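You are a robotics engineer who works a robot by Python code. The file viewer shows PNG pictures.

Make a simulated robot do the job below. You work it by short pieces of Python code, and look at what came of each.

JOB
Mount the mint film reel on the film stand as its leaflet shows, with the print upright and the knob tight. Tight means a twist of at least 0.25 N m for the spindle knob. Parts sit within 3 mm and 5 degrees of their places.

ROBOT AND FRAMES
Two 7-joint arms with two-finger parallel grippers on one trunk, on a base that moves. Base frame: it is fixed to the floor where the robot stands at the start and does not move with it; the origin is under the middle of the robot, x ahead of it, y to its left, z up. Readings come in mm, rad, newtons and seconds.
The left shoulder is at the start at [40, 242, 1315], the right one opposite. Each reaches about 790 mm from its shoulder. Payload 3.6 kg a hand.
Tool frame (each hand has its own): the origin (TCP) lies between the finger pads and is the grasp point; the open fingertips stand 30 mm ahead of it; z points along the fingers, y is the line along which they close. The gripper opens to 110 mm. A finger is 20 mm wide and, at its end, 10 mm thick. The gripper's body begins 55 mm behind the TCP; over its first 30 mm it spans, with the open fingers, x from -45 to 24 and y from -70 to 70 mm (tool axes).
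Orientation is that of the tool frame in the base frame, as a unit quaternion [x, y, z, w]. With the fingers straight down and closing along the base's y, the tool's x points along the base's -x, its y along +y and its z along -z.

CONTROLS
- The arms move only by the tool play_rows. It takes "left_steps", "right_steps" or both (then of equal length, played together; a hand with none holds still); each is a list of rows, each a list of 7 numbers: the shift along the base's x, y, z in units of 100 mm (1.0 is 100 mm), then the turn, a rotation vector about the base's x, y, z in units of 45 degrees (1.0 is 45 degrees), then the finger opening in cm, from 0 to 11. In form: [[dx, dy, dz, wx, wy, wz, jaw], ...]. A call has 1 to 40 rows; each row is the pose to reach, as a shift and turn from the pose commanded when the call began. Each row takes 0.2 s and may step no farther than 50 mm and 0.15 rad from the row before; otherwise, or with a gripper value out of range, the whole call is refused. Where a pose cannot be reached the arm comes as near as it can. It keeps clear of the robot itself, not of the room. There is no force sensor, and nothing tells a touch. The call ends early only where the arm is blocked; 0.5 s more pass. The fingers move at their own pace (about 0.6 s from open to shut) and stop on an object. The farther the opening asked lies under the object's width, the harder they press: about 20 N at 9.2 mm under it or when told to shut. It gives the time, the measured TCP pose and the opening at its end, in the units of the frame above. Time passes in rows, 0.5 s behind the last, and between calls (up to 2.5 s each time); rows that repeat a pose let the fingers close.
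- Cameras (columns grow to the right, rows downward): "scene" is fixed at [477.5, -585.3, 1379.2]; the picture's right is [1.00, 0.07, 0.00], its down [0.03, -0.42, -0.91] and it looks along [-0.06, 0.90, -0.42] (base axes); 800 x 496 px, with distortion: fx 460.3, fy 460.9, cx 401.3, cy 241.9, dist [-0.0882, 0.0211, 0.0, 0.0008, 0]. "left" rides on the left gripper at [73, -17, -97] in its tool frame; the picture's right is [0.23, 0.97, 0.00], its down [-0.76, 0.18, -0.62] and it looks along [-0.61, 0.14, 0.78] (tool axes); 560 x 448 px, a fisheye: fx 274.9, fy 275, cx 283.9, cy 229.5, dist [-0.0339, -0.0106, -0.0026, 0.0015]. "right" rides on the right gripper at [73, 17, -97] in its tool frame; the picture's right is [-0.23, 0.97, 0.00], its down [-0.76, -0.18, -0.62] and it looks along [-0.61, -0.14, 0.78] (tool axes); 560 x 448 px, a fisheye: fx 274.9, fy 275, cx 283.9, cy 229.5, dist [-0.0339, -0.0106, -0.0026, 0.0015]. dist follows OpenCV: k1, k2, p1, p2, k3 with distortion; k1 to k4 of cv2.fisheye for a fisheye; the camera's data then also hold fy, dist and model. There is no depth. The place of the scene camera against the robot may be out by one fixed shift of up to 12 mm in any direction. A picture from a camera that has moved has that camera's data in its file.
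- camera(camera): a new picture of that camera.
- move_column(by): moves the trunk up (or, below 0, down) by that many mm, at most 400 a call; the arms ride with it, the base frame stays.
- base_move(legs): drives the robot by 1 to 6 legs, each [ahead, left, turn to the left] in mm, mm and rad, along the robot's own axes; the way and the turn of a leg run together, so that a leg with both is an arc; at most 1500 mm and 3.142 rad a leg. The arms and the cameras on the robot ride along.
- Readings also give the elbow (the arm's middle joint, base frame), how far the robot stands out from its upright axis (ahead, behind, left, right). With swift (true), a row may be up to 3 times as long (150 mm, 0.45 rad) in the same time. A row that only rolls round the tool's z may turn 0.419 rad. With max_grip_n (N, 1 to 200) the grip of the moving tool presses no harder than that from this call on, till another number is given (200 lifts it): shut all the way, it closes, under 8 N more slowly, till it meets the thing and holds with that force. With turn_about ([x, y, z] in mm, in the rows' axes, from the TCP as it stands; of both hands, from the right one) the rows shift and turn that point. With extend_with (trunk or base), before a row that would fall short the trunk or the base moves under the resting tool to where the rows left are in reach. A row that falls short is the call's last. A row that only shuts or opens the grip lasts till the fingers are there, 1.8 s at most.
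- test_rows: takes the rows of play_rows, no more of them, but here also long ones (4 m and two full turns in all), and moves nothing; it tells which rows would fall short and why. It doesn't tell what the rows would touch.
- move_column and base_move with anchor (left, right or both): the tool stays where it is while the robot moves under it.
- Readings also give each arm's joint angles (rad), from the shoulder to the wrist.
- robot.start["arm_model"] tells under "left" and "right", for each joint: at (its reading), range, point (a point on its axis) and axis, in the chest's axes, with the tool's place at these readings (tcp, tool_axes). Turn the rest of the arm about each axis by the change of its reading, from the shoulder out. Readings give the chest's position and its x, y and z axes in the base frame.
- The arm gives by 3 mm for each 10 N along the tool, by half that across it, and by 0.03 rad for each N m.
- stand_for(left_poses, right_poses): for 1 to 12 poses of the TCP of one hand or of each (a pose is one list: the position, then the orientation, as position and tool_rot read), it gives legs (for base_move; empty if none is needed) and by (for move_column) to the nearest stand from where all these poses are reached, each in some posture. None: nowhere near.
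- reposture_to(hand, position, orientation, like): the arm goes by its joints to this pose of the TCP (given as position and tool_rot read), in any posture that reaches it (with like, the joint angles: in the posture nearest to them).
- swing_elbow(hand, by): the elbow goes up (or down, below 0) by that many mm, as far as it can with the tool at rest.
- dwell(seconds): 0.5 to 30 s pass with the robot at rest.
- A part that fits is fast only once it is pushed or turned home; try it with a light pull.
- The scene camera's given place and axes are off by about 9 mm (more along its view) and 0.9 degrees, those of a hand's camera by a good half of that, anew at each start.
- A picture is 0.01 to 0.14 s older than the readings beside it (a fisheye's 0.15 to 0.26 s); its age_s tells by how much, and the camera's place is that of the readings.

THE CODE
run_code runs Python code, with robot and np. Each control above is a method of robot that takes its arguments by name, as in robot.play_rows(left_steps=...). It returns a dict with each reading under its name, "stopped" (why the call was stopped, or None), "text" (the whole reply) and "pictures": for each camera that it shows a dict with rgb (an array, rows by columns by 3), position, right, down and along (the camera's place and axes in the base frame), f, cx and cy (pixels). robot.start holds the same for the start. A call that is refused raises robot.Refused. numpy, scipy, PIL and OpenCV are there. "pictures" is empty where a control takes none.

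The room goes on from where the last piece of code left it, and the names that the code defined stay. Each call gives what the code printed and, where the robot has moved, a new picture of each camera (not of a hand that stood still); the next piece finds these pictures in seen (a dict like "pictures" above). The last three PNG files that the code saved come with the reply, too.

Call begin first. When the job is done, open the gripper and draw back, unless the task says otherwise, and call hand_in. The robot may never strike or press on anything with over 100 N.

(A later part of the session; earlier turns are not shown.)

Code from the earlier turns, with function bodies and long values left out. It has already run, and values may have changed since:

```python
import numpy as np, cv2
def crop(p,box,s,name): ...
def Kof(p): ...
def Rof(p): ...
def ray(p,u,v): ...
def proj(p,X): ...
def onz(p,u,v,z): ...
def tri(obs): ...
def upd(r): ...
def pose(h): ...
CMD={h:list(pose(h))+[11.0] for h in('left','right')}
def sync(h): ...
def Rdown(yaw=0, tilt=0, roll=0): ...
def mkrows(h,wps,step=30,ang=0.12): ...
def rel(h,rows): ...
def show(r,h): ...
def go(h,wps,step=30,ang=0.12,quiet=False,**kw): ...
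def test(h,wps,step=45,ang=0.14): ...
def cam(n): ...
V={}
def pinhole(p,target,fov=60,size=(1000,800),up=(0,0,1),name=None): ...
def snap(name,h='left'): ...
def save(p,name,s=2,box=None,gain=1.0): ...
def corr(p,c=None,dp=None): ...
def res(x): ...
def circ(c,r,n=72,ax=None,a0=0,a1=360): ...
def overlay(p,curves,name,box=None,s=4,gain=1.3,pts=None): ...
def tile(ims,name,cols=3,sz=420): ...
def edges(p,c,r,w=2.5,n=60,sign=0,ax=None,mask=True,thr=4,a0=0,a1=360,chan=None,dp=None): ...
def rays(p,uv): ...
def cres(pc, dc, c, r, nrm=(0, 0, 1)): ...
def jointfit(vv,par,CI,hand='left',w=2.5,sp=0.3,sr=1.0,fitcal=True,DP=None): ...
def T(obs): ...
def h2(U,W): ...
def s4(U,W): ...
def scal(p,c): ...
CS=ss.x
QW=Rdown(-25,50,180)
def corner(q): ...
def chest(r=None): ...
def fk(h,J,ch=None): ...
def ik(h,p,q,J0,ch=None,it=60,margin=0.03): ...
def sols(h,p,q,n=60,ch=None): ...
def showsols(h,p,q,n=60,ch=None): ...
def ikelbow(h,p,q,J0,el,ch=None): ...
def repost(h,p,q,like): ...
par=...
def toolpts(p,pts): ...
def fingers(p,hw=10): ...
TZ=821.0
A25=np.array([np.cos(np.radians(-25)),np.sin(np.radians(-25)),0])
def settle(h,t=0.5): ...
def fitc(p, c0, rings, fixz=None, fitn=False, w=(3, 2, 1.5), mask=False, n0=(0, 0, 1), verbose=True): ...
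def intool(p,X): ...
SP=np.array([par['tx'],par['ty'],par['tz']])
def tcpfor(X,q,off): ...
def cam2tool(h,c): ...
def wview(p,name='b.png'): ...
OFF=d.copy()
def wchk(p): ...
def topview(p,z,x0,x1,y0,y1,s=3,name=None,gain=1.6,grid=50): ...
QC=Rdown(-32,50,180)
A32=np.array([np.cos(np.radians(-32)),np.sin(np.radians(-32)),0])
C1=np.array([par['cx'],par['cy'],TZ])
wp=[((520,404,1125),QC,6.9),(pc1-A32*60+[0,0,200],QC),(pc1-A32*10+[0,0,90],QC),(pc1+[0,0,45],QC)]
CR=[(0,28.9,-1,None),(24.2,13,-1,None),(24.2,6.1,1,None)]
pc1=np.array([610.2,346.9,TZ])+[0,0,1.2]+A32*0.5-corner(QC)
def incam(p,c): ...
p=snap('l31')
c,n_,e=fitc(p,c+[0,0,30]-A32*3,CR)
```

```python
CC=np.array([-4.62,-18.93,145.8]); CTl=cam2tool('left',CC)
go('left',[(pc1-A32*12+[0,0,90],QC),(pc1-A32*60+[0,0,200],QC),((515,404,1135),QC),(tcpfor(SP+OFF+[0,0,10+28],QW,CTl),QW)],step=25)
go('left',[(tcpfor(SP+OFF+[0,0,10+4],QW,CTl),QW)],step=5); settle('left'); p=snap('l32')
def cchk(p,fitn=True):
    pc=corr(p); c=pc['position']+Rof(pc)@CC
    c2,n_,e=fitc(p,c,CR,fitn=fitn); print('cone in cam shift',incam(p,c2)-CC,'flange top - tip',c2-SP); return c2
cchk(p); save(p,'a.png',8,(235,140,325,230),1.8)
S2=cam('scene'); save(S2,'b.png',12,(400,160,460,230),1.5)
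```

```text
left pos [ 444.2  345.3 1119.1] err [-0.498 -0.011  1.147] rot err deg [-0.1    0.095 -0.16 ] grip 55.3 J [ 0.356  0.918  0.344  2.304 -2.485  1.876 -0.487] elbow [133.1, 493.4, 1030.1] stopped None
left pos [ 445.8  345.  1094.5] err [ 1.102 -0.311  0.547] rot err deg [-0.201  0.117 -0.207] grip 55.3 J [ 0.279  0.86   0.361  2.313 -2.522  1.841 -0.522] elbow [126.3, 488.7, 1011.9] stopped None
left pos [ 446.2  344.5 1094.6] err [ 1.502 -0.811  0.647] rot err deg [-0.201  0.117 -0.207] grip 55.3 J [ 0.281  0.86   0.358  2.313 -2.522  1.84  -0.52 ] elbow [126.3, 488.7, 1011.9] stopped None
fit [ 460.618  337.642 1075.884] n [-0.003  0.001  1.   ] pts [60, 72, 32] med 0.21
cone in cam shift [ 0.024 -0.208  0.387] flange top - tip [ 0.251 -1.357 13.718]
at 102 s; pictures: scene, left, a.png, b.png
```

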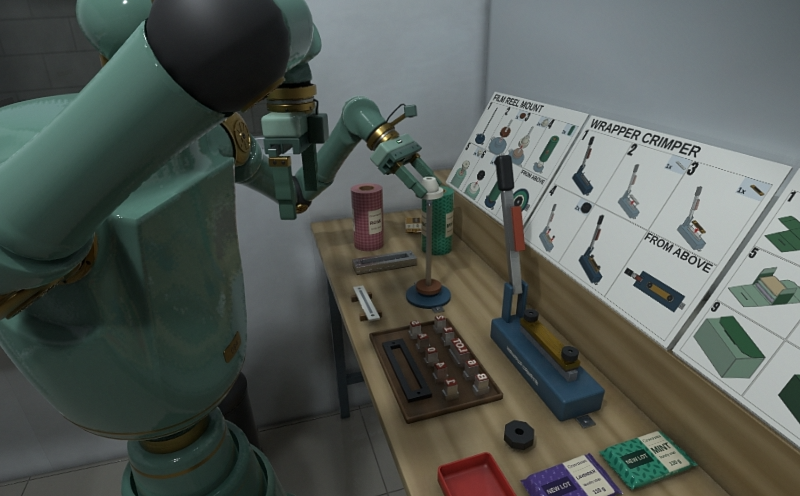

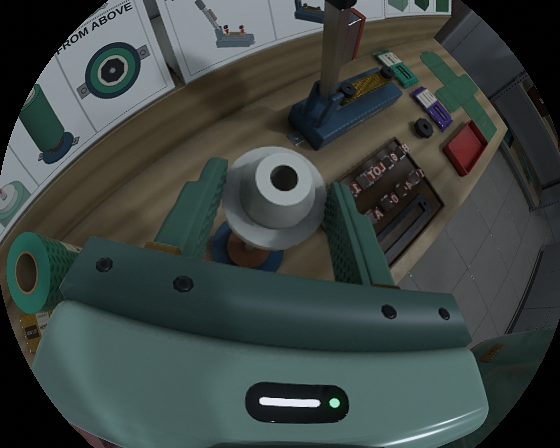

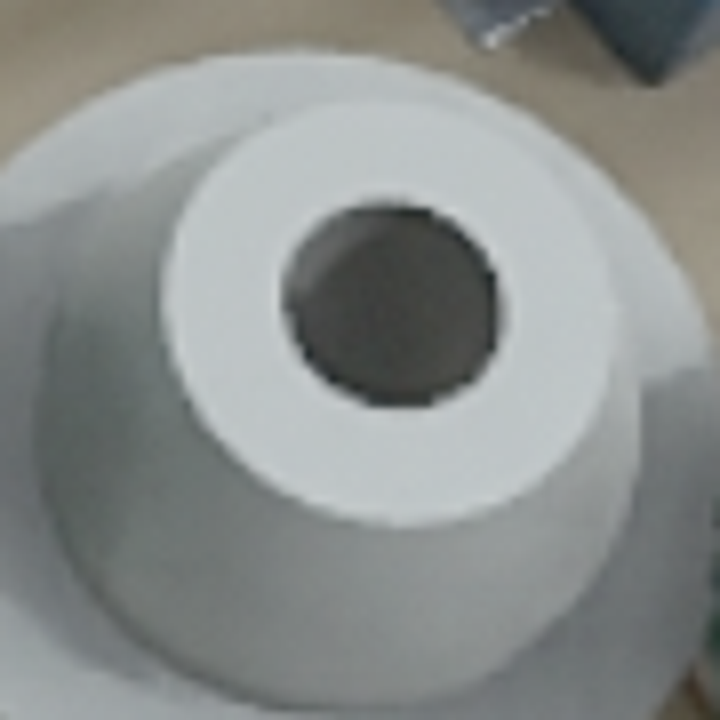

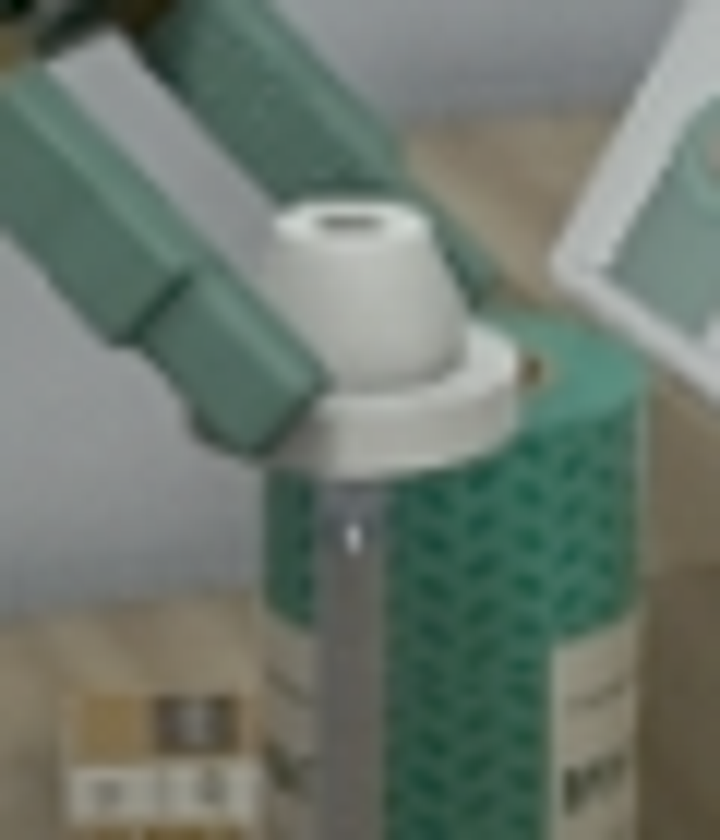

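```python
go('left',[(tcpfor(SP+OFF+[0,0,10-4],QW,CTl),QW)],step=1); settle('left'); p=snap('l33'); cchk(p)
save(p,'a.png',6,(215,130,335,255),1.8)
```

```text
left pos [ 444.8  345.9 1084.7] err [ 0.102  0.589 -1.253] rot err deg [-0.201  0.117 -0.207] grip 55.3 J [ 0.251  0.845  0.367  2.311 -2.527  1.82  -0.532] elbow [117.0, 482.9, 1010.1] stopped None
left pos [ 444.9  345.9 1084.6] err [ 0.202  0.589 -1.353] rot err deg [-0.1    0.095 -0.16 ] grip 55.3 J [ 0.253  0.845  0.365  2.311 -2.527  1.82  -0.531] elbow [117.0, 482.9, 1010.1] stopped None
fit [ 460.079  339.023 1068.117] n [-0.007  0.003  1.   ] pts [58, 72, 32] med 0.19
cone in cam shift [ 0.029 -0.21   0.384] flange top - tip [-0.287  0.024  5.951]
at 104 s; pictures: scene, left, a.png
```

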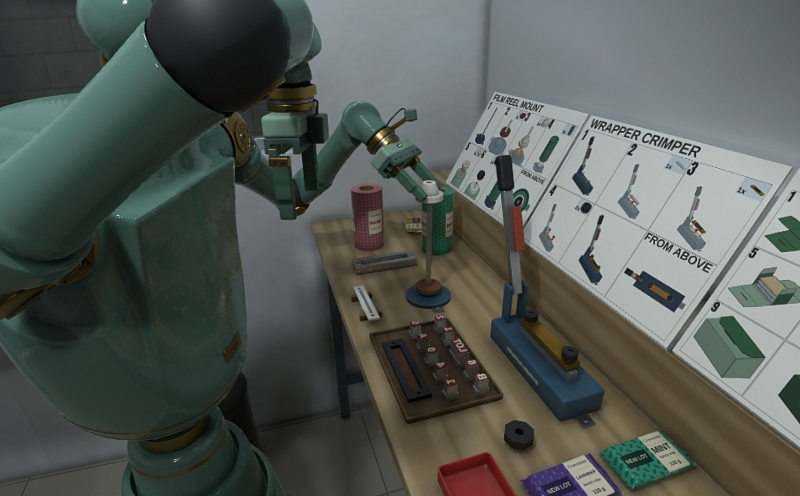

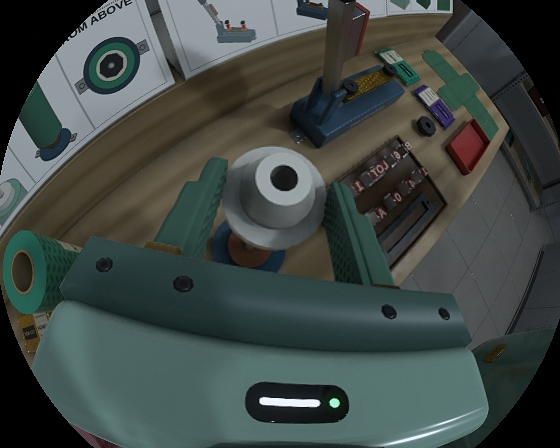

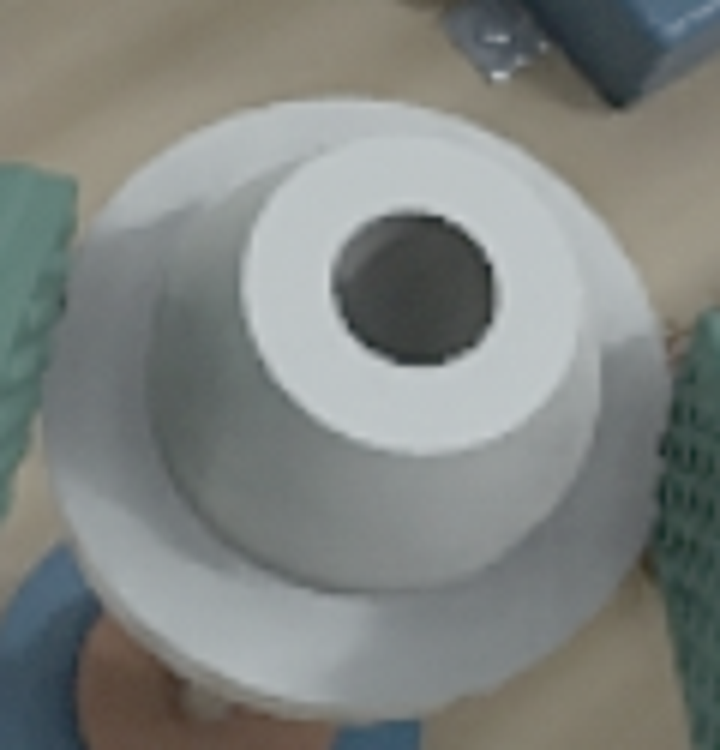

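```python
go('left',[(tcpfor(SP+OFF+[0,0,-10],QW,CTl),QW)],step=2); p=snap('l34'); cchk(p)
go('left',[(tcpfor(SP+OFF+[0,0,-27],QW,CTl),QW)],step=2); settle('left'); p=snap('l35'); cchk(p)
save(p,'a.png',6,(215,130,335,255),1.8)
```

```text
left pos [ 445.1  344.7 1071. ] err [ 0.402 -0.611  1.047] rot err deg [-0.201  0.117 -0.207] grip 55.3 J [ 0.206  0.815  0.367  2.313 -2.543  1.784 -0.545] elbow [107.6, 475.1, 998.1] stopped None
fit [ 460.768  338.019 1051.517] n [-0.005  0.002  1.   ] pts [59, 72, 32] med 0.2
cone in cam shift [ 0.035 -0.205  0.385] flange top - tip [  0.401  -0.979 -10.649]
left pos [ 445.2  345.3 1052.5] err [ 0.502 -0.011 -0.453] rot err deg [-0.1    0.095 -0.16 ] grip 55.3 J [ 0.161  0.784  0.368  2.307 -2.555  1.744 -0.564] elbow [100.2, 470.2, 990.2] stopped None
left pos [ 445.3  345.3 1052.6] err [ 0.602 -0.011 -0.353] rot err deg [-0.1    0.095 -0.16 ] grip 55.3 J [ 0.161  0.784  0.368  2.307 -2.555  1.744 -0.564] elbow [100.9, 469.6, 987.6] stopped None
fit [ 461.375  338.415 1035.324] n [-0.006  0.002  1.   ] pts [59, 72, 32] med 0.21
cone in cam shift [ 0.018 -0.198  0.332] flange top - tip [  1.008  -0.584 -26.842]
at 109 s; pictures: scene, left, a.png
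```

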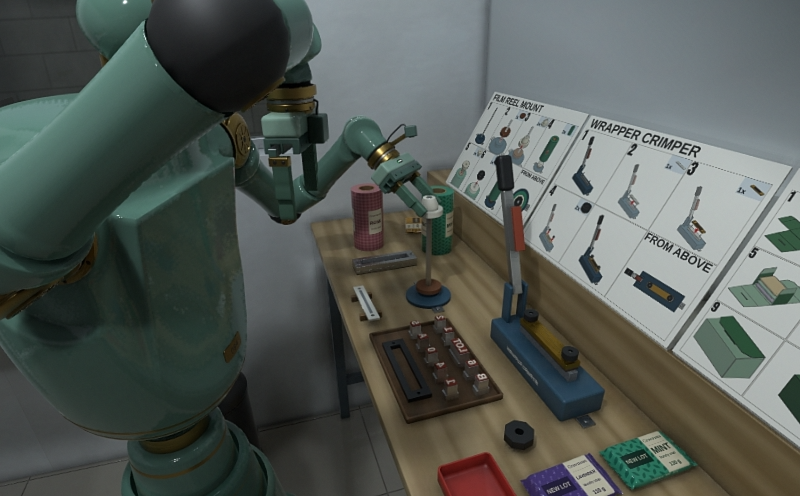

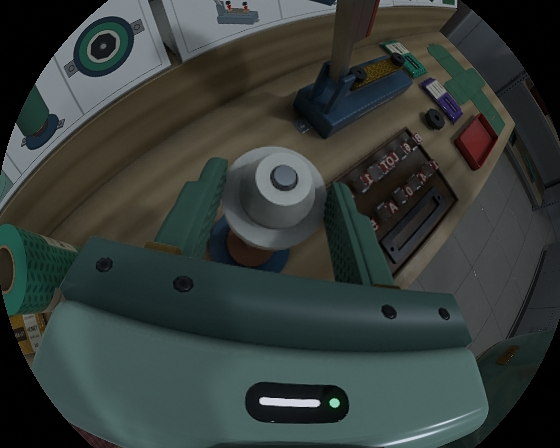

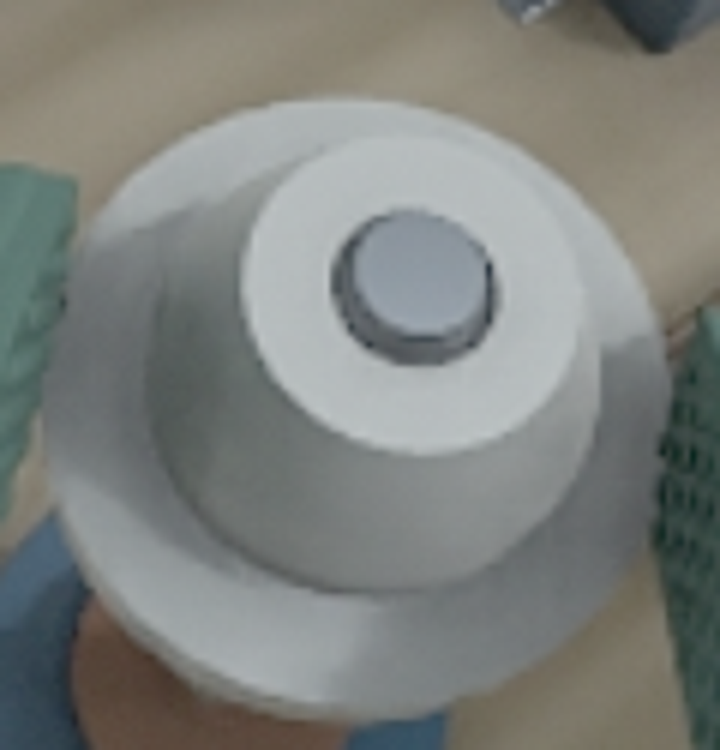

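```python
def at(z): return np.array([SP[0]+OFF[0],SP[1]+OFF[1],z])
for z in (990,930,872):
    r=go('left',[(tcpfor(at(z),QW,CTl),QW)],step=5); p=snap('l36'); c=cchk(p)
    if r['stopped'] or abs(c[2]-z)>3.5: break
else:
    go('left',[(tcpfor(at(862.5),QW,CTl),QW)],step=2); settle('left'); p=snap('l37'); cchk(p)
```

```text
left pos [ 445.8  344.7 1008. ] err [ 1.102 -0.611  0.213] rot err deg [-0.201  0.117 -0.207] grip 55.3 J [ 0.063  0.689  0.36   2.281 -2.594  1.649 -0.63 ] elbow [78.8, 448.1, 967.4] stopped None
fit [460.738 338.162 991.048] n [-0.006 -0.001  1.   ] pts [55, 51, 19] med 0.22
cone in cam shift [-0.028 -0.184  0.199] flange top - tip [  0.371  -0.837 -71.118]
left pos [443.8 343.7 948.8] err [-0.898 -1.611  1.013] rot err deg [-0.1    0.095 -0.16 ] grip 55.3 J [-0.033  0.571  0.332  2.204 -2.615  1.501 -0.728] elbow [51.5, 420.3, 944.8] stopped None
fit [460.997 338.296 930.823] n [-0.005  0.001  1.   ] pts [49, 40, 19] med 0.24
cone in cam shift [-0.004 -0.186  0.199] flange top - tip [   0.63    -0.703 -131.342]
left pos [444.9 344.7 890.1] err [ 0.202 -0.611  0.313] rot err deg [-0.1    0.095 -0.16 ] grip 55.3 J [-0.084  0.476  0.3    2.093 -2.602  1.361 -0.831] elbow [35.2, 395.4, 928.2] stopped None
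fit [460.258 337.973 870.296] n [-0.002 -0.002  1.   ] pts [55, 43, 19] med 0.22
cone in cam shift [ 0.013 -0.18   0.215] flange top - tip [  -0.108   -1.026 -191.87 ]
left pos [445.5 345.4 879.8] err [ 0.802  0.089 -0.487] rot err deg [-0.1    0.095 -0.16 ] grip 55.3 J [-0.091  0.464  0.295  2.073 -2.597  1.335 -0.846] elbow [33.3, 389.8, 928.0] stopped None
left pos [445.5 345.4 879.8] err [ 0.802  0.089 -0.487] rot err deg [-0.1    0.095 -0.16 ] grip 55.3 J [-0.091  0.464  0.295  2.073 -2.597  1.337 -0.845] elbow [33.3, 389.8, 928.0] stopped None
fit [459.556 339.509 861.709] n [-0.003 -0.003  1.   ] pts [56, 43, 19] med 0.22
cone in cam shift [-0.013 -0.166  0.103] flange top - tip [  -0.811    0.51  -200.457]
at 118 s; pictures: scene, left
```

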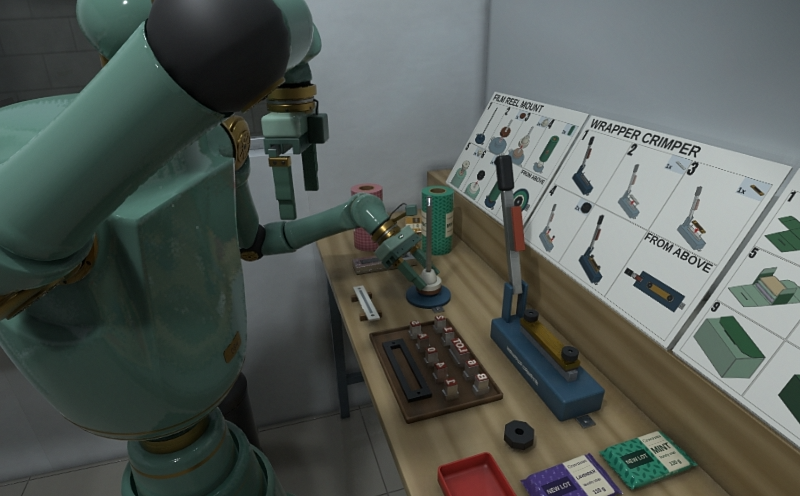

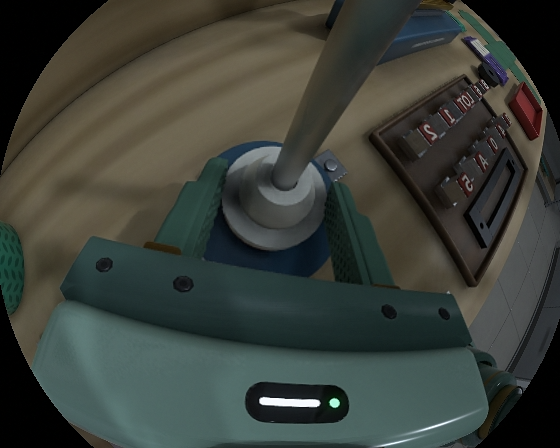

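```python
go('left',[(None,None,6.6),(None,None,7.6),(None,None,7.6)]); settle('left'); p=snap('l38'); cchk(p)
b=CMD['left'][0].copy()
go('left',[(b+[0,0,40],QW),(b+[0,0,120]-A25*20,QW),(b+[0,0,250]-A25*20,QW)],step=25); snap('l39')
save(cam('scene'),'b.png',10,(390,250,470,320),1.5)
```

```text
left pos [445.2 345.7 879.9] err [ 0.502  0.389 -0.387] rot err deg [-0.201  0.117 -0.207] grip 76.4 J [-0.091  0.466  0.295  2.073 -2.595  1.337 -0.845] elbow [33.3, 389.8, 928.0] stopped None
left pos [445.2 345.7 879.9] err [ 0.502  0.389 -0.387] rot err deg [-0.201  0.117 -0.207] grip 76.4 J [-0.091  0.466  0.295  2.073 -2.597  1.337 -0.845] elbow [33.3, 389.8, 928.0] stopped None
fit [459.641 339.643 861.709] n [-0.001  0.003  1.   ] pts [64, 37, 20] med 0.16
cone in cam shift [-0.022 -0.536  0.267] flange top - tip [  -0.725    0.644 -200.457]
left pos [ 427.4  353.9 1130.3] err [0.828 0.137 0.013] rot err deg [-0.132  0.208 -0.319] grip 76.4 J [ 0.298  0.962  0.443  2.328 -2.416  1.887 -0.483] elbow [120.4, 505.7, 1037.6] stopped None
at 123 s; pictures: scene, left, b.png
```

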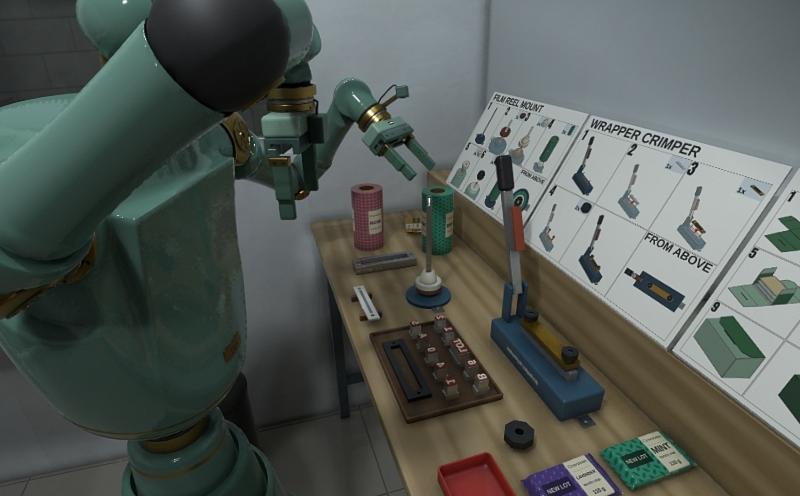

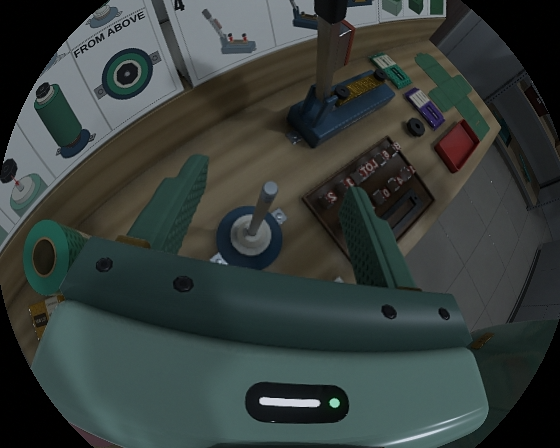

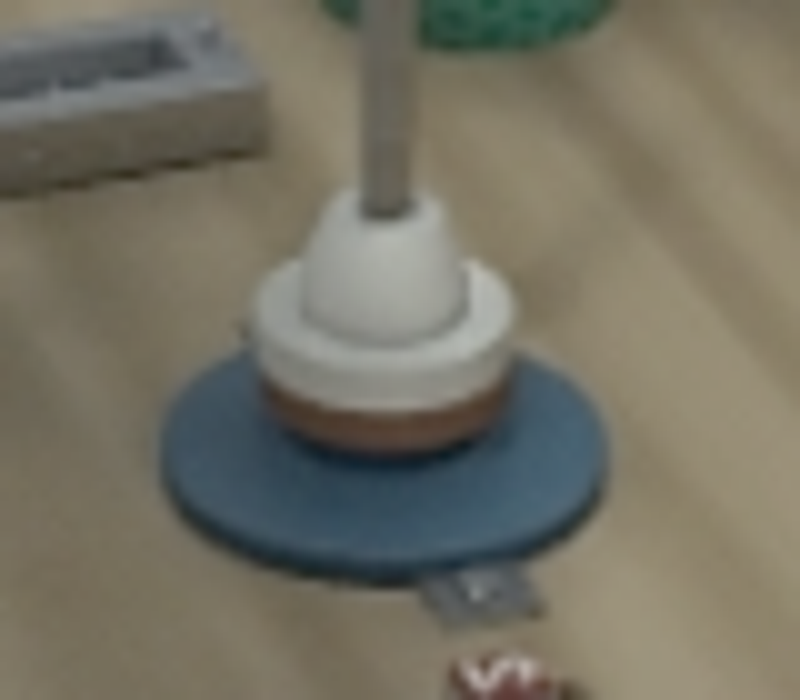

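```python
QR=Rdown(15,50,180); MT=np.array([par['mx'],par['my'],par['mz']]); pr=MT-[0,0,17]
test('left',[((440,450,1140),Rdown(-5,50,180),11),(pr+[0,0,110],QR),(pr,QR),(pr+[0,0,265],QR),((SP[0],SP[1],pr[2]+265),Rdown(-10,50,180)),((SP[0],SP[1],1012),Rdown(-10,50,180))])
go('left',[((440,450,1150),Rdown(-5,50,180),11),(pr+[0,0,140],QR),(pr+[0,0,80],QR)],step=25); settle('left'); p=snap('l40')
MR=[(0,42.7,-1,(-1,1.5,0)),(0,19.8,1,None)]
c,n_,e=fitc(p,MT,MR,mask=True)
overlay(p,[circ(c,42.7),circ(c,19.8)],'a.png',s=6,gain=1.6,pts=e);
```

```text
every row is in reach
left pos [ 477.4  593.  1051.9] err [-0.285 -0.159 -0.879] rot err deg [-0.102 -0.04  -0.079] grip 110.2 J [ 0.038  1.025  0.541  1.82  -2.634  1.428 -0.215] elbow [77.9, 518.8, 1050.3] stopped None
left pos [ 477.2  592.9 1052.2] err [-0.485 -0.259 -0.579] rot err deg [-0.102 -0.04  -0.079] grip 110.2 J [ 0.038  1.026  0.541  1.82  -2.634  1.429 -0.215] elbow [77.9, 518.8, 1050.3] stopped None
fit [478.581 593.361 989.678] n [0. 0. 1.] pts [45, 57] med 0.25
at 126 s; pictures: scene, left, a.png
```

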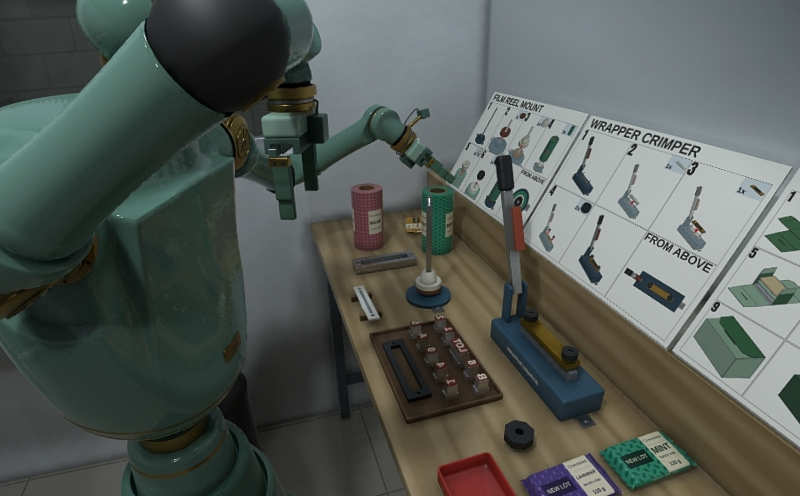

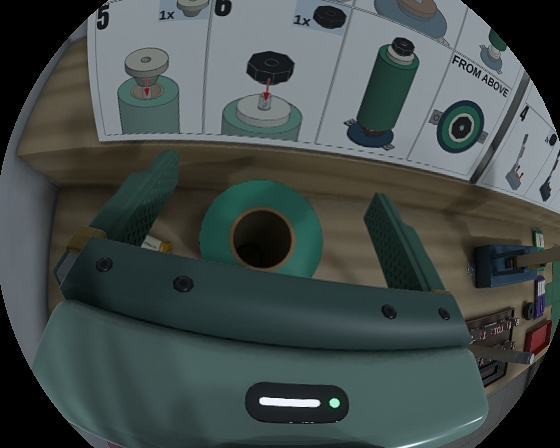

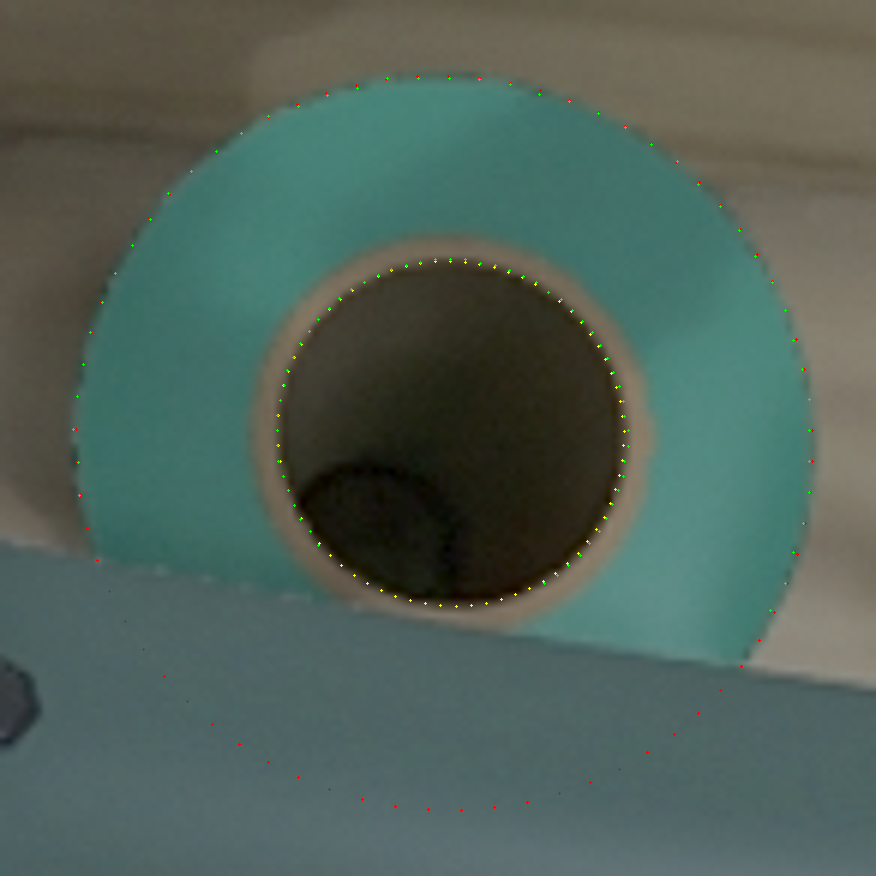

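```python
MT=np.array([478.1,593.2,989.7]); pr=tcpfor(MT-[0,0,21],QR,[0,0,8])
go('left',[(pr+[0,0,30],QR)],step=12,quiet=True); go('left',[(pr,QR)],step=6); settle('left'); p=snap('l41')
c,n_,e=fitc(p,MT,MR,mask=True); print(cam2tool('left',incam(p,c)))
go('left',[(None,None,9.2),(None,None,9.2)],quiet=True); go('left',[(None,None,0)]*4,max_grip_n=200); settle('left'); p=snap('l42')
c,n_,e=fitc(p,MT,MR,mask=True); RC=incam(p,c); print(RC,cam2tool('left',RC))
go('left',[(pr+[0,0,12],QR)],step=3); settle('left',1); p=snap('l43')
c,n_,e=fitc(p,MT+[0,0,11],MR,mask=True); print(incam(p,c))
```

```text
left pos [471.9 591.3 974. ] err [-0.28  -0.314  0.158] rot err deg [-0.102 -0.04  -0.079] grip 110.2 J [-0.024  0.867  0.506  1.785 -2.674  1.26  -0.237] elbow [61.3, 489.7, 1009.6] stopped None
left pos [472.  591.3 974.1] err [-0.18  -0.314  0.258] rot err deg [-0.102 -0.04  -0.079] grip 110.2 J [-0.024  0.867  0.506  1.785 -2.674  1.26  -0.237] elbow [61.3, 489.7, 1009.6] stopped None
fit [476.829 593.382 990.614] n [0. 0. 1.] pts [38, 72] med 0.33
[16.192  0.082 -6.897]
left pos [471.7 591.2 974.3] err [-0.48  -0.414  0.458] rot err deg [-0.108  0.008 -0.092] grip 85.3 J [-0.024  0.869  0.506  1.785 -2.674  1.26  -0.237] elbow [64.3, 487.7, 1008.9] stopped None
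left pos [471.7 591.2 974.3] err [-0.48  -0.414  0.458] rot err deg [-0.108  0.008 -0.092] grip 85.3 J [-0.024  0.869  0.506  1.785 -2.674  1.26  -0.237] elbow [64.3, 487.7, 1008.9] stopped None
fit [476.774 593.394 990.649] n [0. 0. 1.] pts [39, 72] med 0.33
[  0.289 -14.485 110.257] [16.22  -0.084 -6.476]
left pos [472.9 592.  985.4] err [ 0.72   0.386 -0.442] rot err deg [-0.28   0.09  -0.285] grip 85.3 J [-0.023  0.897  0.515  1.794 -2.665  1.288 -0.232] elbow [63.9, 494.3, 1018.3] stopped None
left pos [473.  592.  985.2] err [ 0.82   0.386 -0.642] rot err deg [-0.28   0.09  -0.285] grip 85.3 J [-0.023  0.897  0.515  1.796 -2.665  1.288 -0.232] elbow [64.3, 493.4, 1016.1] stopped None
fit [ 477.57   594.749 1001.683] n [0. 0. 1.] pts [39, 72] med 0.4
[  0.162 -14.457 110.637]
at 134 s; pictures: scene, left
```

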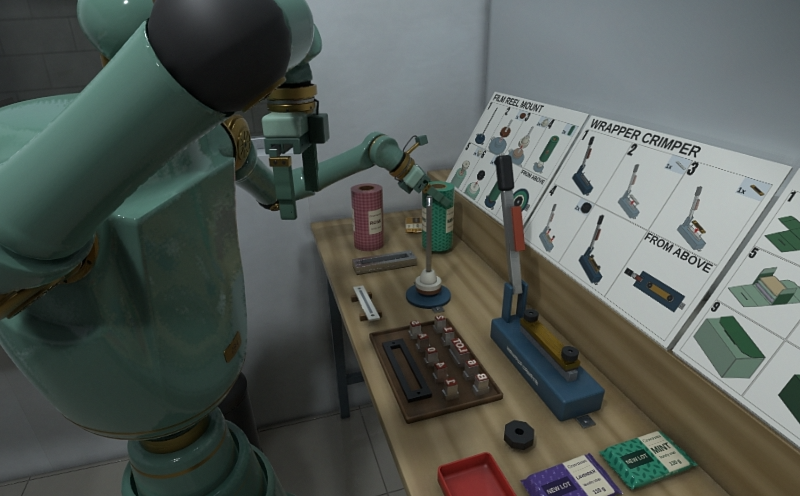

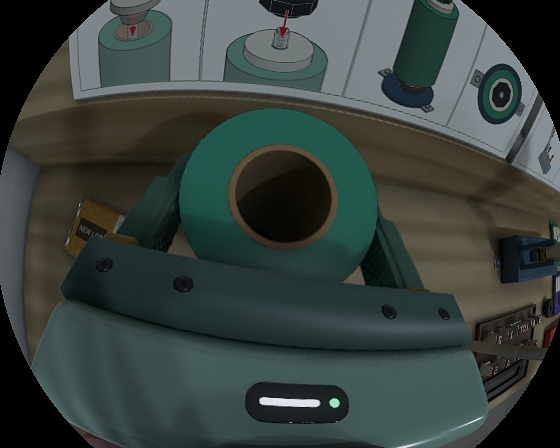

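```python
RT=cam2tool('left',RC)
def rchk(p):
    pc=corr(p); c=pc['position']+Rof(pc)@RC
    c2,n_,e=fitc(p,c,MR,mask=True); print('reel shift in cam',incam(p,c2)-RC,'top',c2); return c2
go('left',[(pr+[0,0,275],QR)],step=18); p=snap('l44'); rchk(p)
QS=Rdown(-10,50,180)
go('left',[(tcpfor([468,450,1262],Rdown(3,50,180),RT),Rdown(3,50,180)),(tcpfor(at(1258),QS,RT),QS)],step=15); settle('left',1); p=snap('l45'); rchk(p)
S2=cam('scene'); S2c=scal(S2,CS)
overlay(S2c,[circ(at(1258),43),circ(at(1258-168.5),43),circ(SP,5)],'a.png',s=6,gain=1.5);
```

```text
left pos [ 472.3  591.6 1249.2] err [ 0.12  -0.014  0.358] rot err deg [ 0.234 -0.15   0.327] grip 85.2 J [ 0.197  1.536  0.536  1.695 -2.318  1.607 -0.148] elbow [91.3, 551.6, 1206.8] stopped None
fit [ 475.909  594.89  1266.575] n [0. 0. 1.] pts [22, 65] med 0.18
reel shift in cam [-0.166  0.2   -0.783] top [ 475.909  594.89  1266.575]
left pos [ 455.2  340.3 1242. ] err [0.682 0.927 0.588] rot err deg [-0.016  0.009 -0.008] grip 85.2 J [ 0.089  1.796  0.536  2.227 -1.953  1.279  0.321] elbow [93.9, 542.7, 1287.3] stopped None
left pos [ 454.9  340.9 1241.6] err [0.382 1.527 0.188] rot err deg [-0.168  0.023  0.047] grip 85.2 J [ 0.091  1.794  0.536  2.227 -1.953  1.281  0.319] elbow [93.9, 542.7, 1287.3] stopped None
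fit [ 460.032  341.329 1259.058] n [0. 0. 1.] pts [32, 67] med 0.25
reel shift in cam [-0.146  0.129 -0.337] top [ 460.032  341.329 1259.058]
at 143 s; pictures: scene, left, a.png
```

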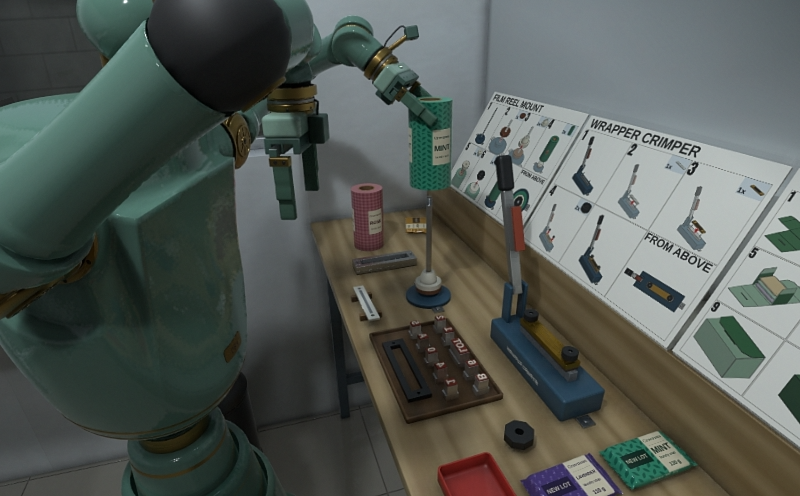

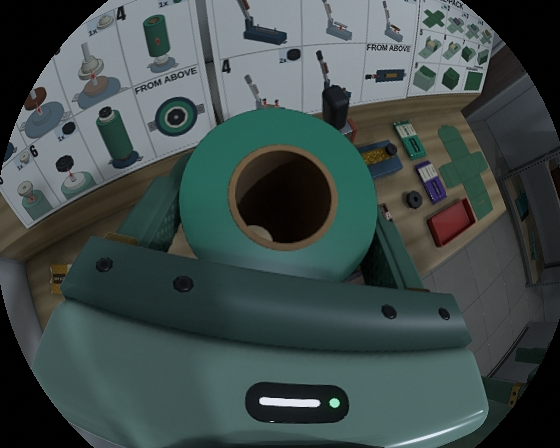

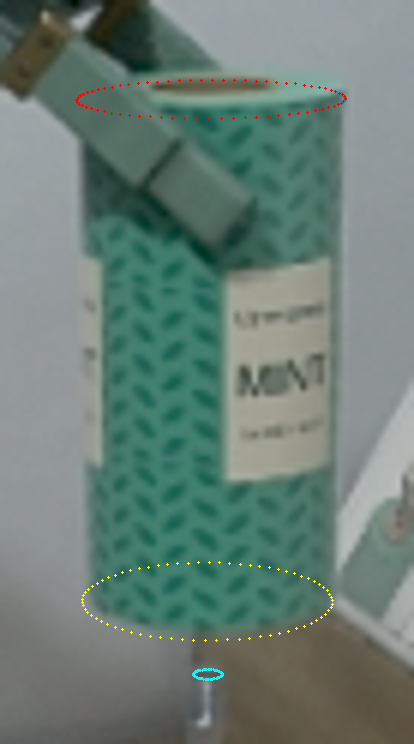

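```python
test('left',[(tcpfor(at(1031),QS,RT),QS)],step=8)
go('left',[(tcpfor(at(1200),QS,RT),QS)],step=6); p=snap('l46'); rchk(p)
go('left',[(tcpfor(at(1130),QS,RT),QS)],step=6); p=snap('l47'); rchk(p)
```

```text
every row is in reach
left pos [ 455.2  340.  1182.4] err [ 0.682  0.627 -1.012] rot err deg [-0.168  0.023  0.047] grip 85.2 J [ 0.052  1.676  0.435  2.328 -2.143  1.246  0.396] elbow [97.2, 551.5, 1244.1] stopped None
fit [ 460.735  338.894 1198.142] n [0. 0. 1.] pts [41, 66] med 0.38
reel shift in cam [-0.05   0.131  0.288] top [ 460.735  338.894 1198.142]
left pos [ 454.   341.1 1112.5] err [-0.518  1.727 -0.912] rot err deg [-0.168  0.023  0.047] grip 85.2 J [-0.026  1.532  0.316  2.395 -2.382  1.201  0.445] elbow [92.5, 553.6, 1194.1] stopped None
fit [ 459.446  339.688 1130.778] n [0. 0. 1.] pts [40, 72] med 0.32
reel shift in cam [-0.135  0.168 -0.12 ] top [ 459.446  339.688 1130.778]
at 148 s; pictures: scene, left
```

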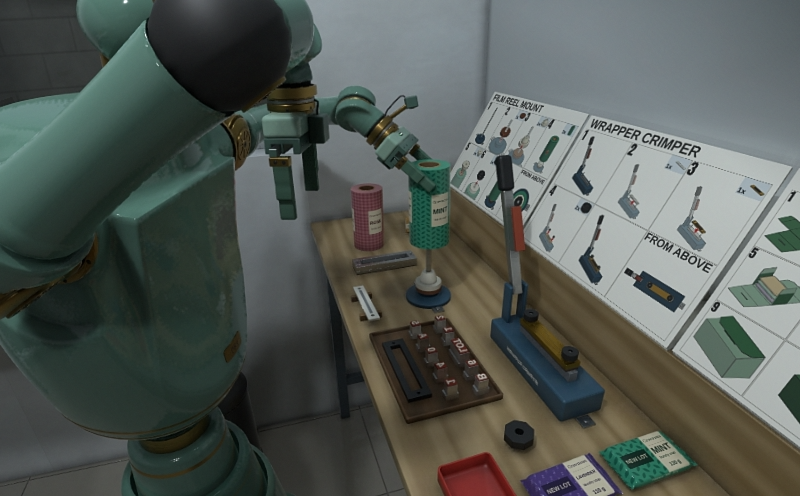

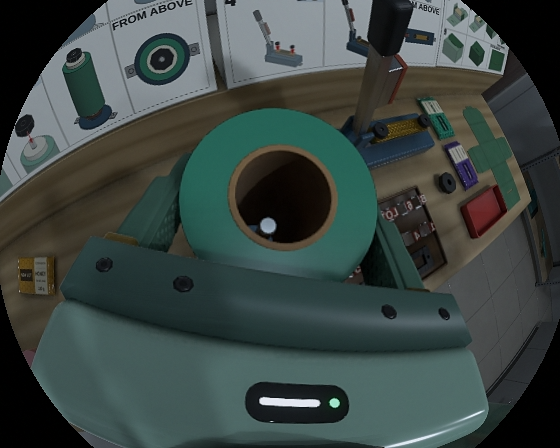

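```python
go('left',[(tcpfor(at(1062),QS,RT),QS)],step=6); p=snap('l48'); c=rchk(p)
c2,_,_=fitc(p,[SP[0],SP[1],SP[2]],[(0,4.9,-1,None)],fixz=c[2]+(SP[2]-1062)); print('tip - reel centre',c2-c)
go('left',[(tcpfor(at(1038),QS,RT),QS)],step=3); settle('left'); p=snap('l49'); c=rchk(p)
save(cam('scene'),'b.png',7,(380,180,480,320),1.5)
```

```text
left pos [ 454.1  340.6 1045.4] err [-0.418  1.227 -0.012] rot err deg [-0.159  0.126  0.043] grip 85.2 J [-0.145  1.513  0.162  2.391 -2.599  1.025  0.609] elbow [91.2, 551.3, 1184.5] stopped None
fit [ 459.852  338.71  1061.396] n [0. 0. 1.] pts [41, 72] med 0.3
reel shift in cam [-0.159  0.119 -0.012] top [ 459.852  338.71  1061.396]
fit [ 460.359  336.914 1061.562] n [0. 0. 1.] pts [31] med 0.24
tip - reel centre [ 0.507 -1.796  0.166]
left pos [ 454.4  339.7 1021.8] err [-0.118  0.327  0.388] rot err deg [-0.055  0.117  0.091] grip 85.2 J [-0.14   1.609  0.028  2.384 -2.702  0.897  0.808] elbow [99.0, 551.6, 1205.1] stopped None
left pos [ 454.2  339.8 1022. ] err [-0.318  0.427  0.588] rot err deg [-0.055  0.117  0.091] grip 85.2 J [-0.14   1.607  0.028  2.384 -2.702  0.897  0.806] elbow [99.0, 551.6, 1205.1] stopped None
fit [ 458.512  338.692 1037.531] n [0. 0. 1.] pts [41, 71] med 0.35
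reel shift in cam [-0.105  0.101  0.257] top [ 458.512  338.692 1037.531]
at 153 s; pictures: scene, left, b.png
```

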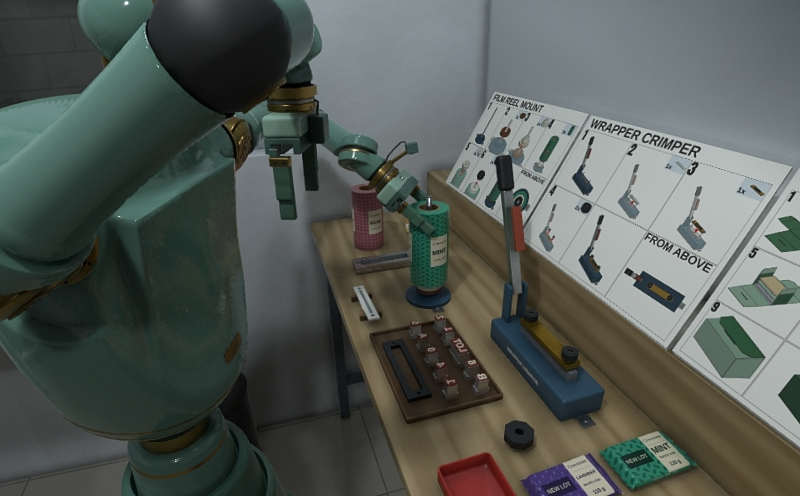

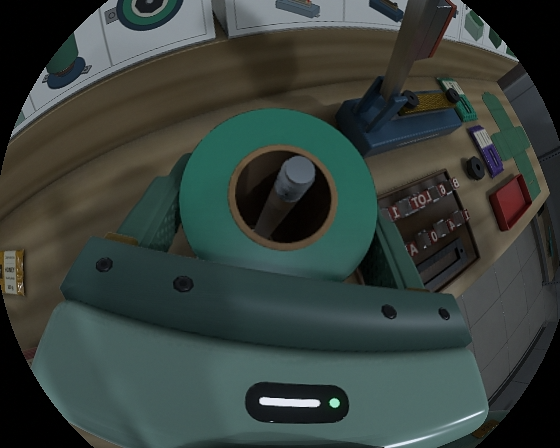

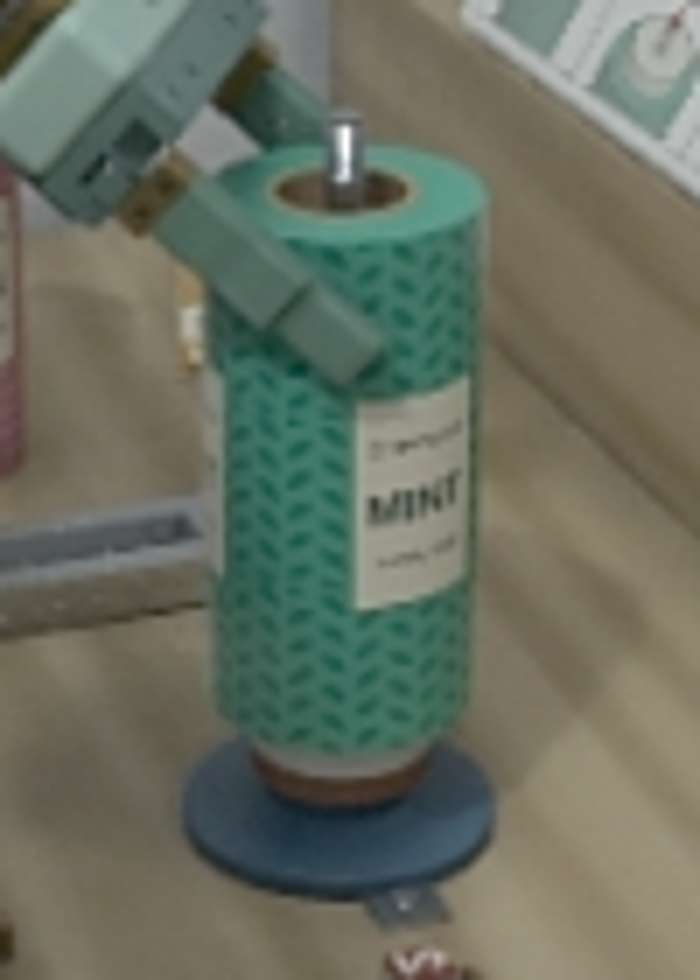

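```python
go('left',[(tcpfor(at(1030.5)+[0.3,-1,0],QS,RT),QS)],step=1.2); settle('left'); p=snap('l50'); c=rchk(p)
go('left',[(None,None,8.3),(None,None,8.3),(None,None,9.0),(None,None,9.5),(None,None,11),(None,None,11)]); settle('left',1); p=snap('l51'); c=rchk(p)
c2,_,e=fitc(p,[SP[0],SP[1],SP[2]],[(0,4.9,-1,None)],w=(5,3,2)); print('tip - reel centre',c2-c)
save(cam('scene'),'b.png',7,(380,180,480,320),1.5)
```

```text
left pos [ 456.   339.2 1016.3] err [1.182 0.827 2.388] rot err deg [ 0.078 -0.103  0.045] grip 84.9 J [-0.222  1.648  0.077  2.381 -2.74   0.862  0.883] elbow [106.3, 554.0, 1213.9] stopped None
left pos [ 455.9  339.3 1016.3] err [1.082 0.927 2.388] rot err deg [ 0.078 -0.103  0.045] grip 84.9 J [-0.22   1.646  0.075  2.381 -2.74   0.862  0.881] elbow [105.1, 552.2, 1211.7] stopped None
fit [ 460.896  337.882 1032.203] n [0. 0. 1.] pts [41, 65] med 0.32
reel shift in cam [-0.169 -0.068  0.697] top [ 460.896  337.882 1032.203]
left pos [ 455.6  337.7 1013.9] err [ 0.782 -0.673 -0.012] rot err deg [ 0.23  -0.116 -0.011] grip 110.3 J [-0.269  1.67   0.108  2.381 -2.765  0.853  0.922] elbow [112.1, 550.6, 1219.1] stopped None
left pos [ 455.6  337.7 1013.9] err [ 0.782 -0.673 -0.012] rot err deg [ 0.23  -0.116 -0.011] grip 110.3 J [-0.269  1.67   0.108  2.381 -2.765  0.853  0.922] elbow [107.5, 552.8, 1216.8] stopped None
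fit [ 462.04   336.83  1030.863] n [0. 0. 1.] pts [40, 64] med 0.31
reel shift in cam [-1.131 -0.357 -0.732] top [ 462.04   336.83  1030.863]
fit [ 459.769  337.888 1064.644] n [0. 0. 1.] pts [25] med 0.32
tip - reel centre [-2.271  1.059 33.781]
at 158 s; pictures: scene, left, b.png
```

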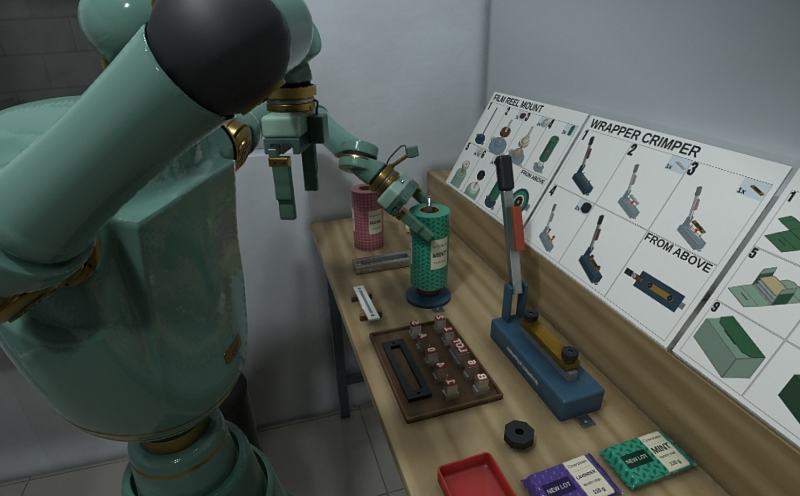

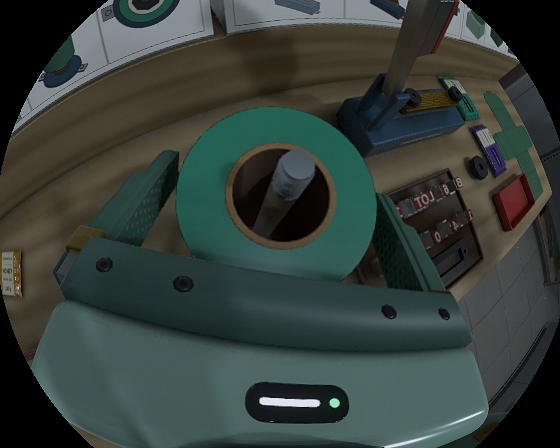

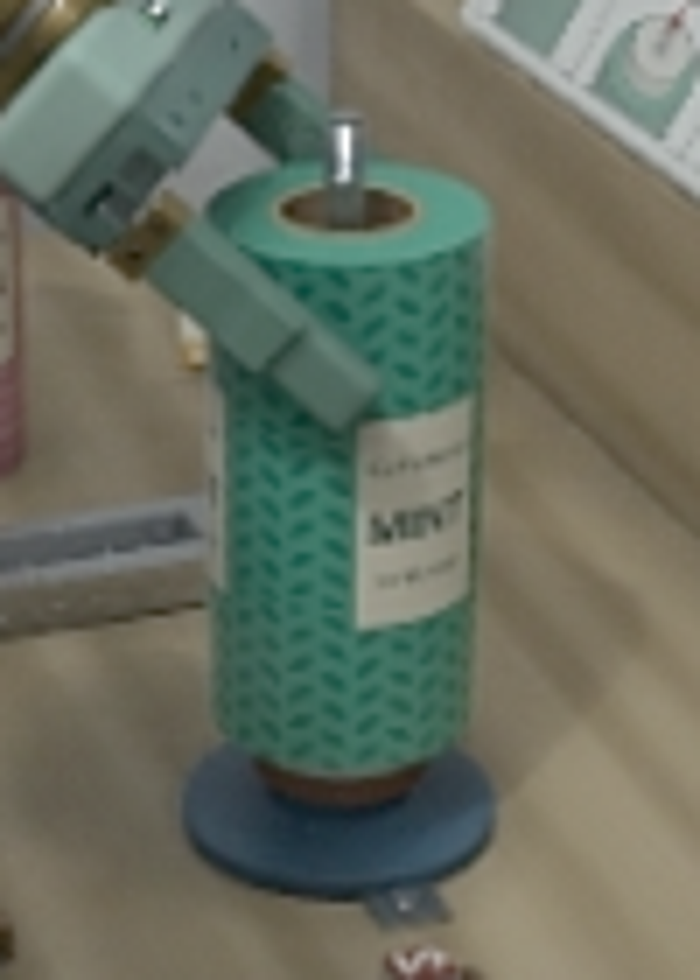

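```python
b=CMD['left'][0].copy(); A10=np.array([np.cos(np.radians(-10)),np.sin(np.radians(-10)),0])
go('left',[(b+[0,0,40]-A10*5,QS),(b+[0,0,130],QS)],step=15); snap('l52')
Q2=Rdown(22,0,180)
wp=[((450,450,1170),Rdown(5,35,180)),((330,600,1140),Rdown(22,10,180)),((262,700,1100),Q2)]
test('left',wp+[((252,735,1060),Q2),((252,735,852),Q2)])
_=showsols('left',(252,735,852),Q2,40)
```

```text
left pos [ 454.3  336.8 1145.5] err [-0.518 -1.573  1.588] rot err deg [ 0.226 -0.165 -0.02 ] grip 110.3 J [-0.023  1.607  0.396  2.377 -2.285  1.216  0.443] elbow [100.4, 552.9, 1221.3] stopped None
every row is in reach
[ 0.63  0.67  1.23  1.03  0.53 -2.25  2.97] elbow [ 184.  456. 1007.] wrist [ 252.  735. 1042.] margin 0.03
[ 0.7   0.65  1.3   1.03  0.38 -2.21  2.88] elbow [ 199.  452. 1012.] wrist [ 252.  735. 1042.] margin 0.12
[ 0.86  0.62  1.45  1.03  0.05 -2.09  2.69] elbow [ 227.  447. 1029.] wrist [ 252.  735. 1042.] margin 0.31
[ 1.05  0.62  1.63  1.03 -0.33 -1.92  2.48] elbow [ 255.  446. 1058.] wrist [ 252.  735. 1042.] margin 0.52
[ 1.07  0.62  1.65  1.03 -0.37 -1.9   2.46] elbow [ 257.  446. 1061.] wrist [ 252.  735. 1042.] margin 0.54
[ 1.17  0.63  1.74  1.03 -0.56 -1.8   2.37] elbow [ 267.  448. 1078.] wrist [ 252.  735. 1042.] margin 0.63
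[ 0.65  0.66  1.26  1.03  2.03  2.23 -1.79] elbow [ 189.  455. 1008.] wrist [ 252.  735. 1042.] margin 0.63
[ 0.21  0.85  0.85  1.03  2.83  2.19 -1.36] elbow [ 101.  490. 1015.] wrist [ 252.  735. 1042.] margin 0.03
[ 0.9   0.62  1.49  1.03  1.73  2.06 -1.88] elbow [ 233.  446. 1034.] wrist [ 252.  735. 1042.] margin 0.8
[ 0.93  0.62  1.52  1.03  1.69  2.04 -1.89] elbow [ 238.  446. 1038.] wrist [ 252.  735. 1042.] margin 0.83
[-0.07  1.03  0.61  1.03 -2.83  1.93 -1.01] elbow [  61.  518. 1055.] wrist [ 252.  735. 1042.] margin 0.03
[-0.07  1.03  0.61  1.03 -2.83  1.93 -1.01] elbow [  61.  518. 1055.] wrist [ 252.  735. 1042.] margin 0.03
[-0.07  1.03  0.61  1.03 -2.83  1.93 -1.01] elbow [  61.  518. 1055.] wrist [ 252.  735. 1042.] margin 0.03
[-0.47  1.33  0.36  1.03 -2.04  1.48 -0.7 ] elbow [  52.  547. 1134.] wrist [ 252.  735. 1042.] margin 0.68
[-0.62  1.41  0.35  1.03 -1.84  1.37 -0.66] elbow [  59.  551. 1155.] wrist [ 252.  735. 1042.] margin 0.53
[ 2.05  1.63 -2.54  1.03 -1.57  1.22 -0.64] elbow [  73.  554. 1180.] wrist [ 252.  735. 1042.] margin 0.03
[-1.12  1.51  0.63  1.03 -1.57  1.22 -0.64] elbow [  74.  554. 1180.] wrist [ 252.  735. 1042.] margin 0.03
[ 1.8   1.62 -2.33  1.03 -1.53  1.2  -0.64] elbow [  76.  554. 1184.] wrist [ 252.  735. 1042.] margin 0.24
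[ 1.04  1.6  -1.62  1.03 -1.45  1.16 -0.64] elbow [  81.  554. 1190.] wrist [ 252.  735. 1042.] margin 0.95
[ 0.71  1.6  -1.31  1.03 -1.42  1.15 -0.64] elbow [  83.  554. 1192.] wrist [ 252.  735. 1042.] margin 0.96
at 161 s; pictures: scene, left
```

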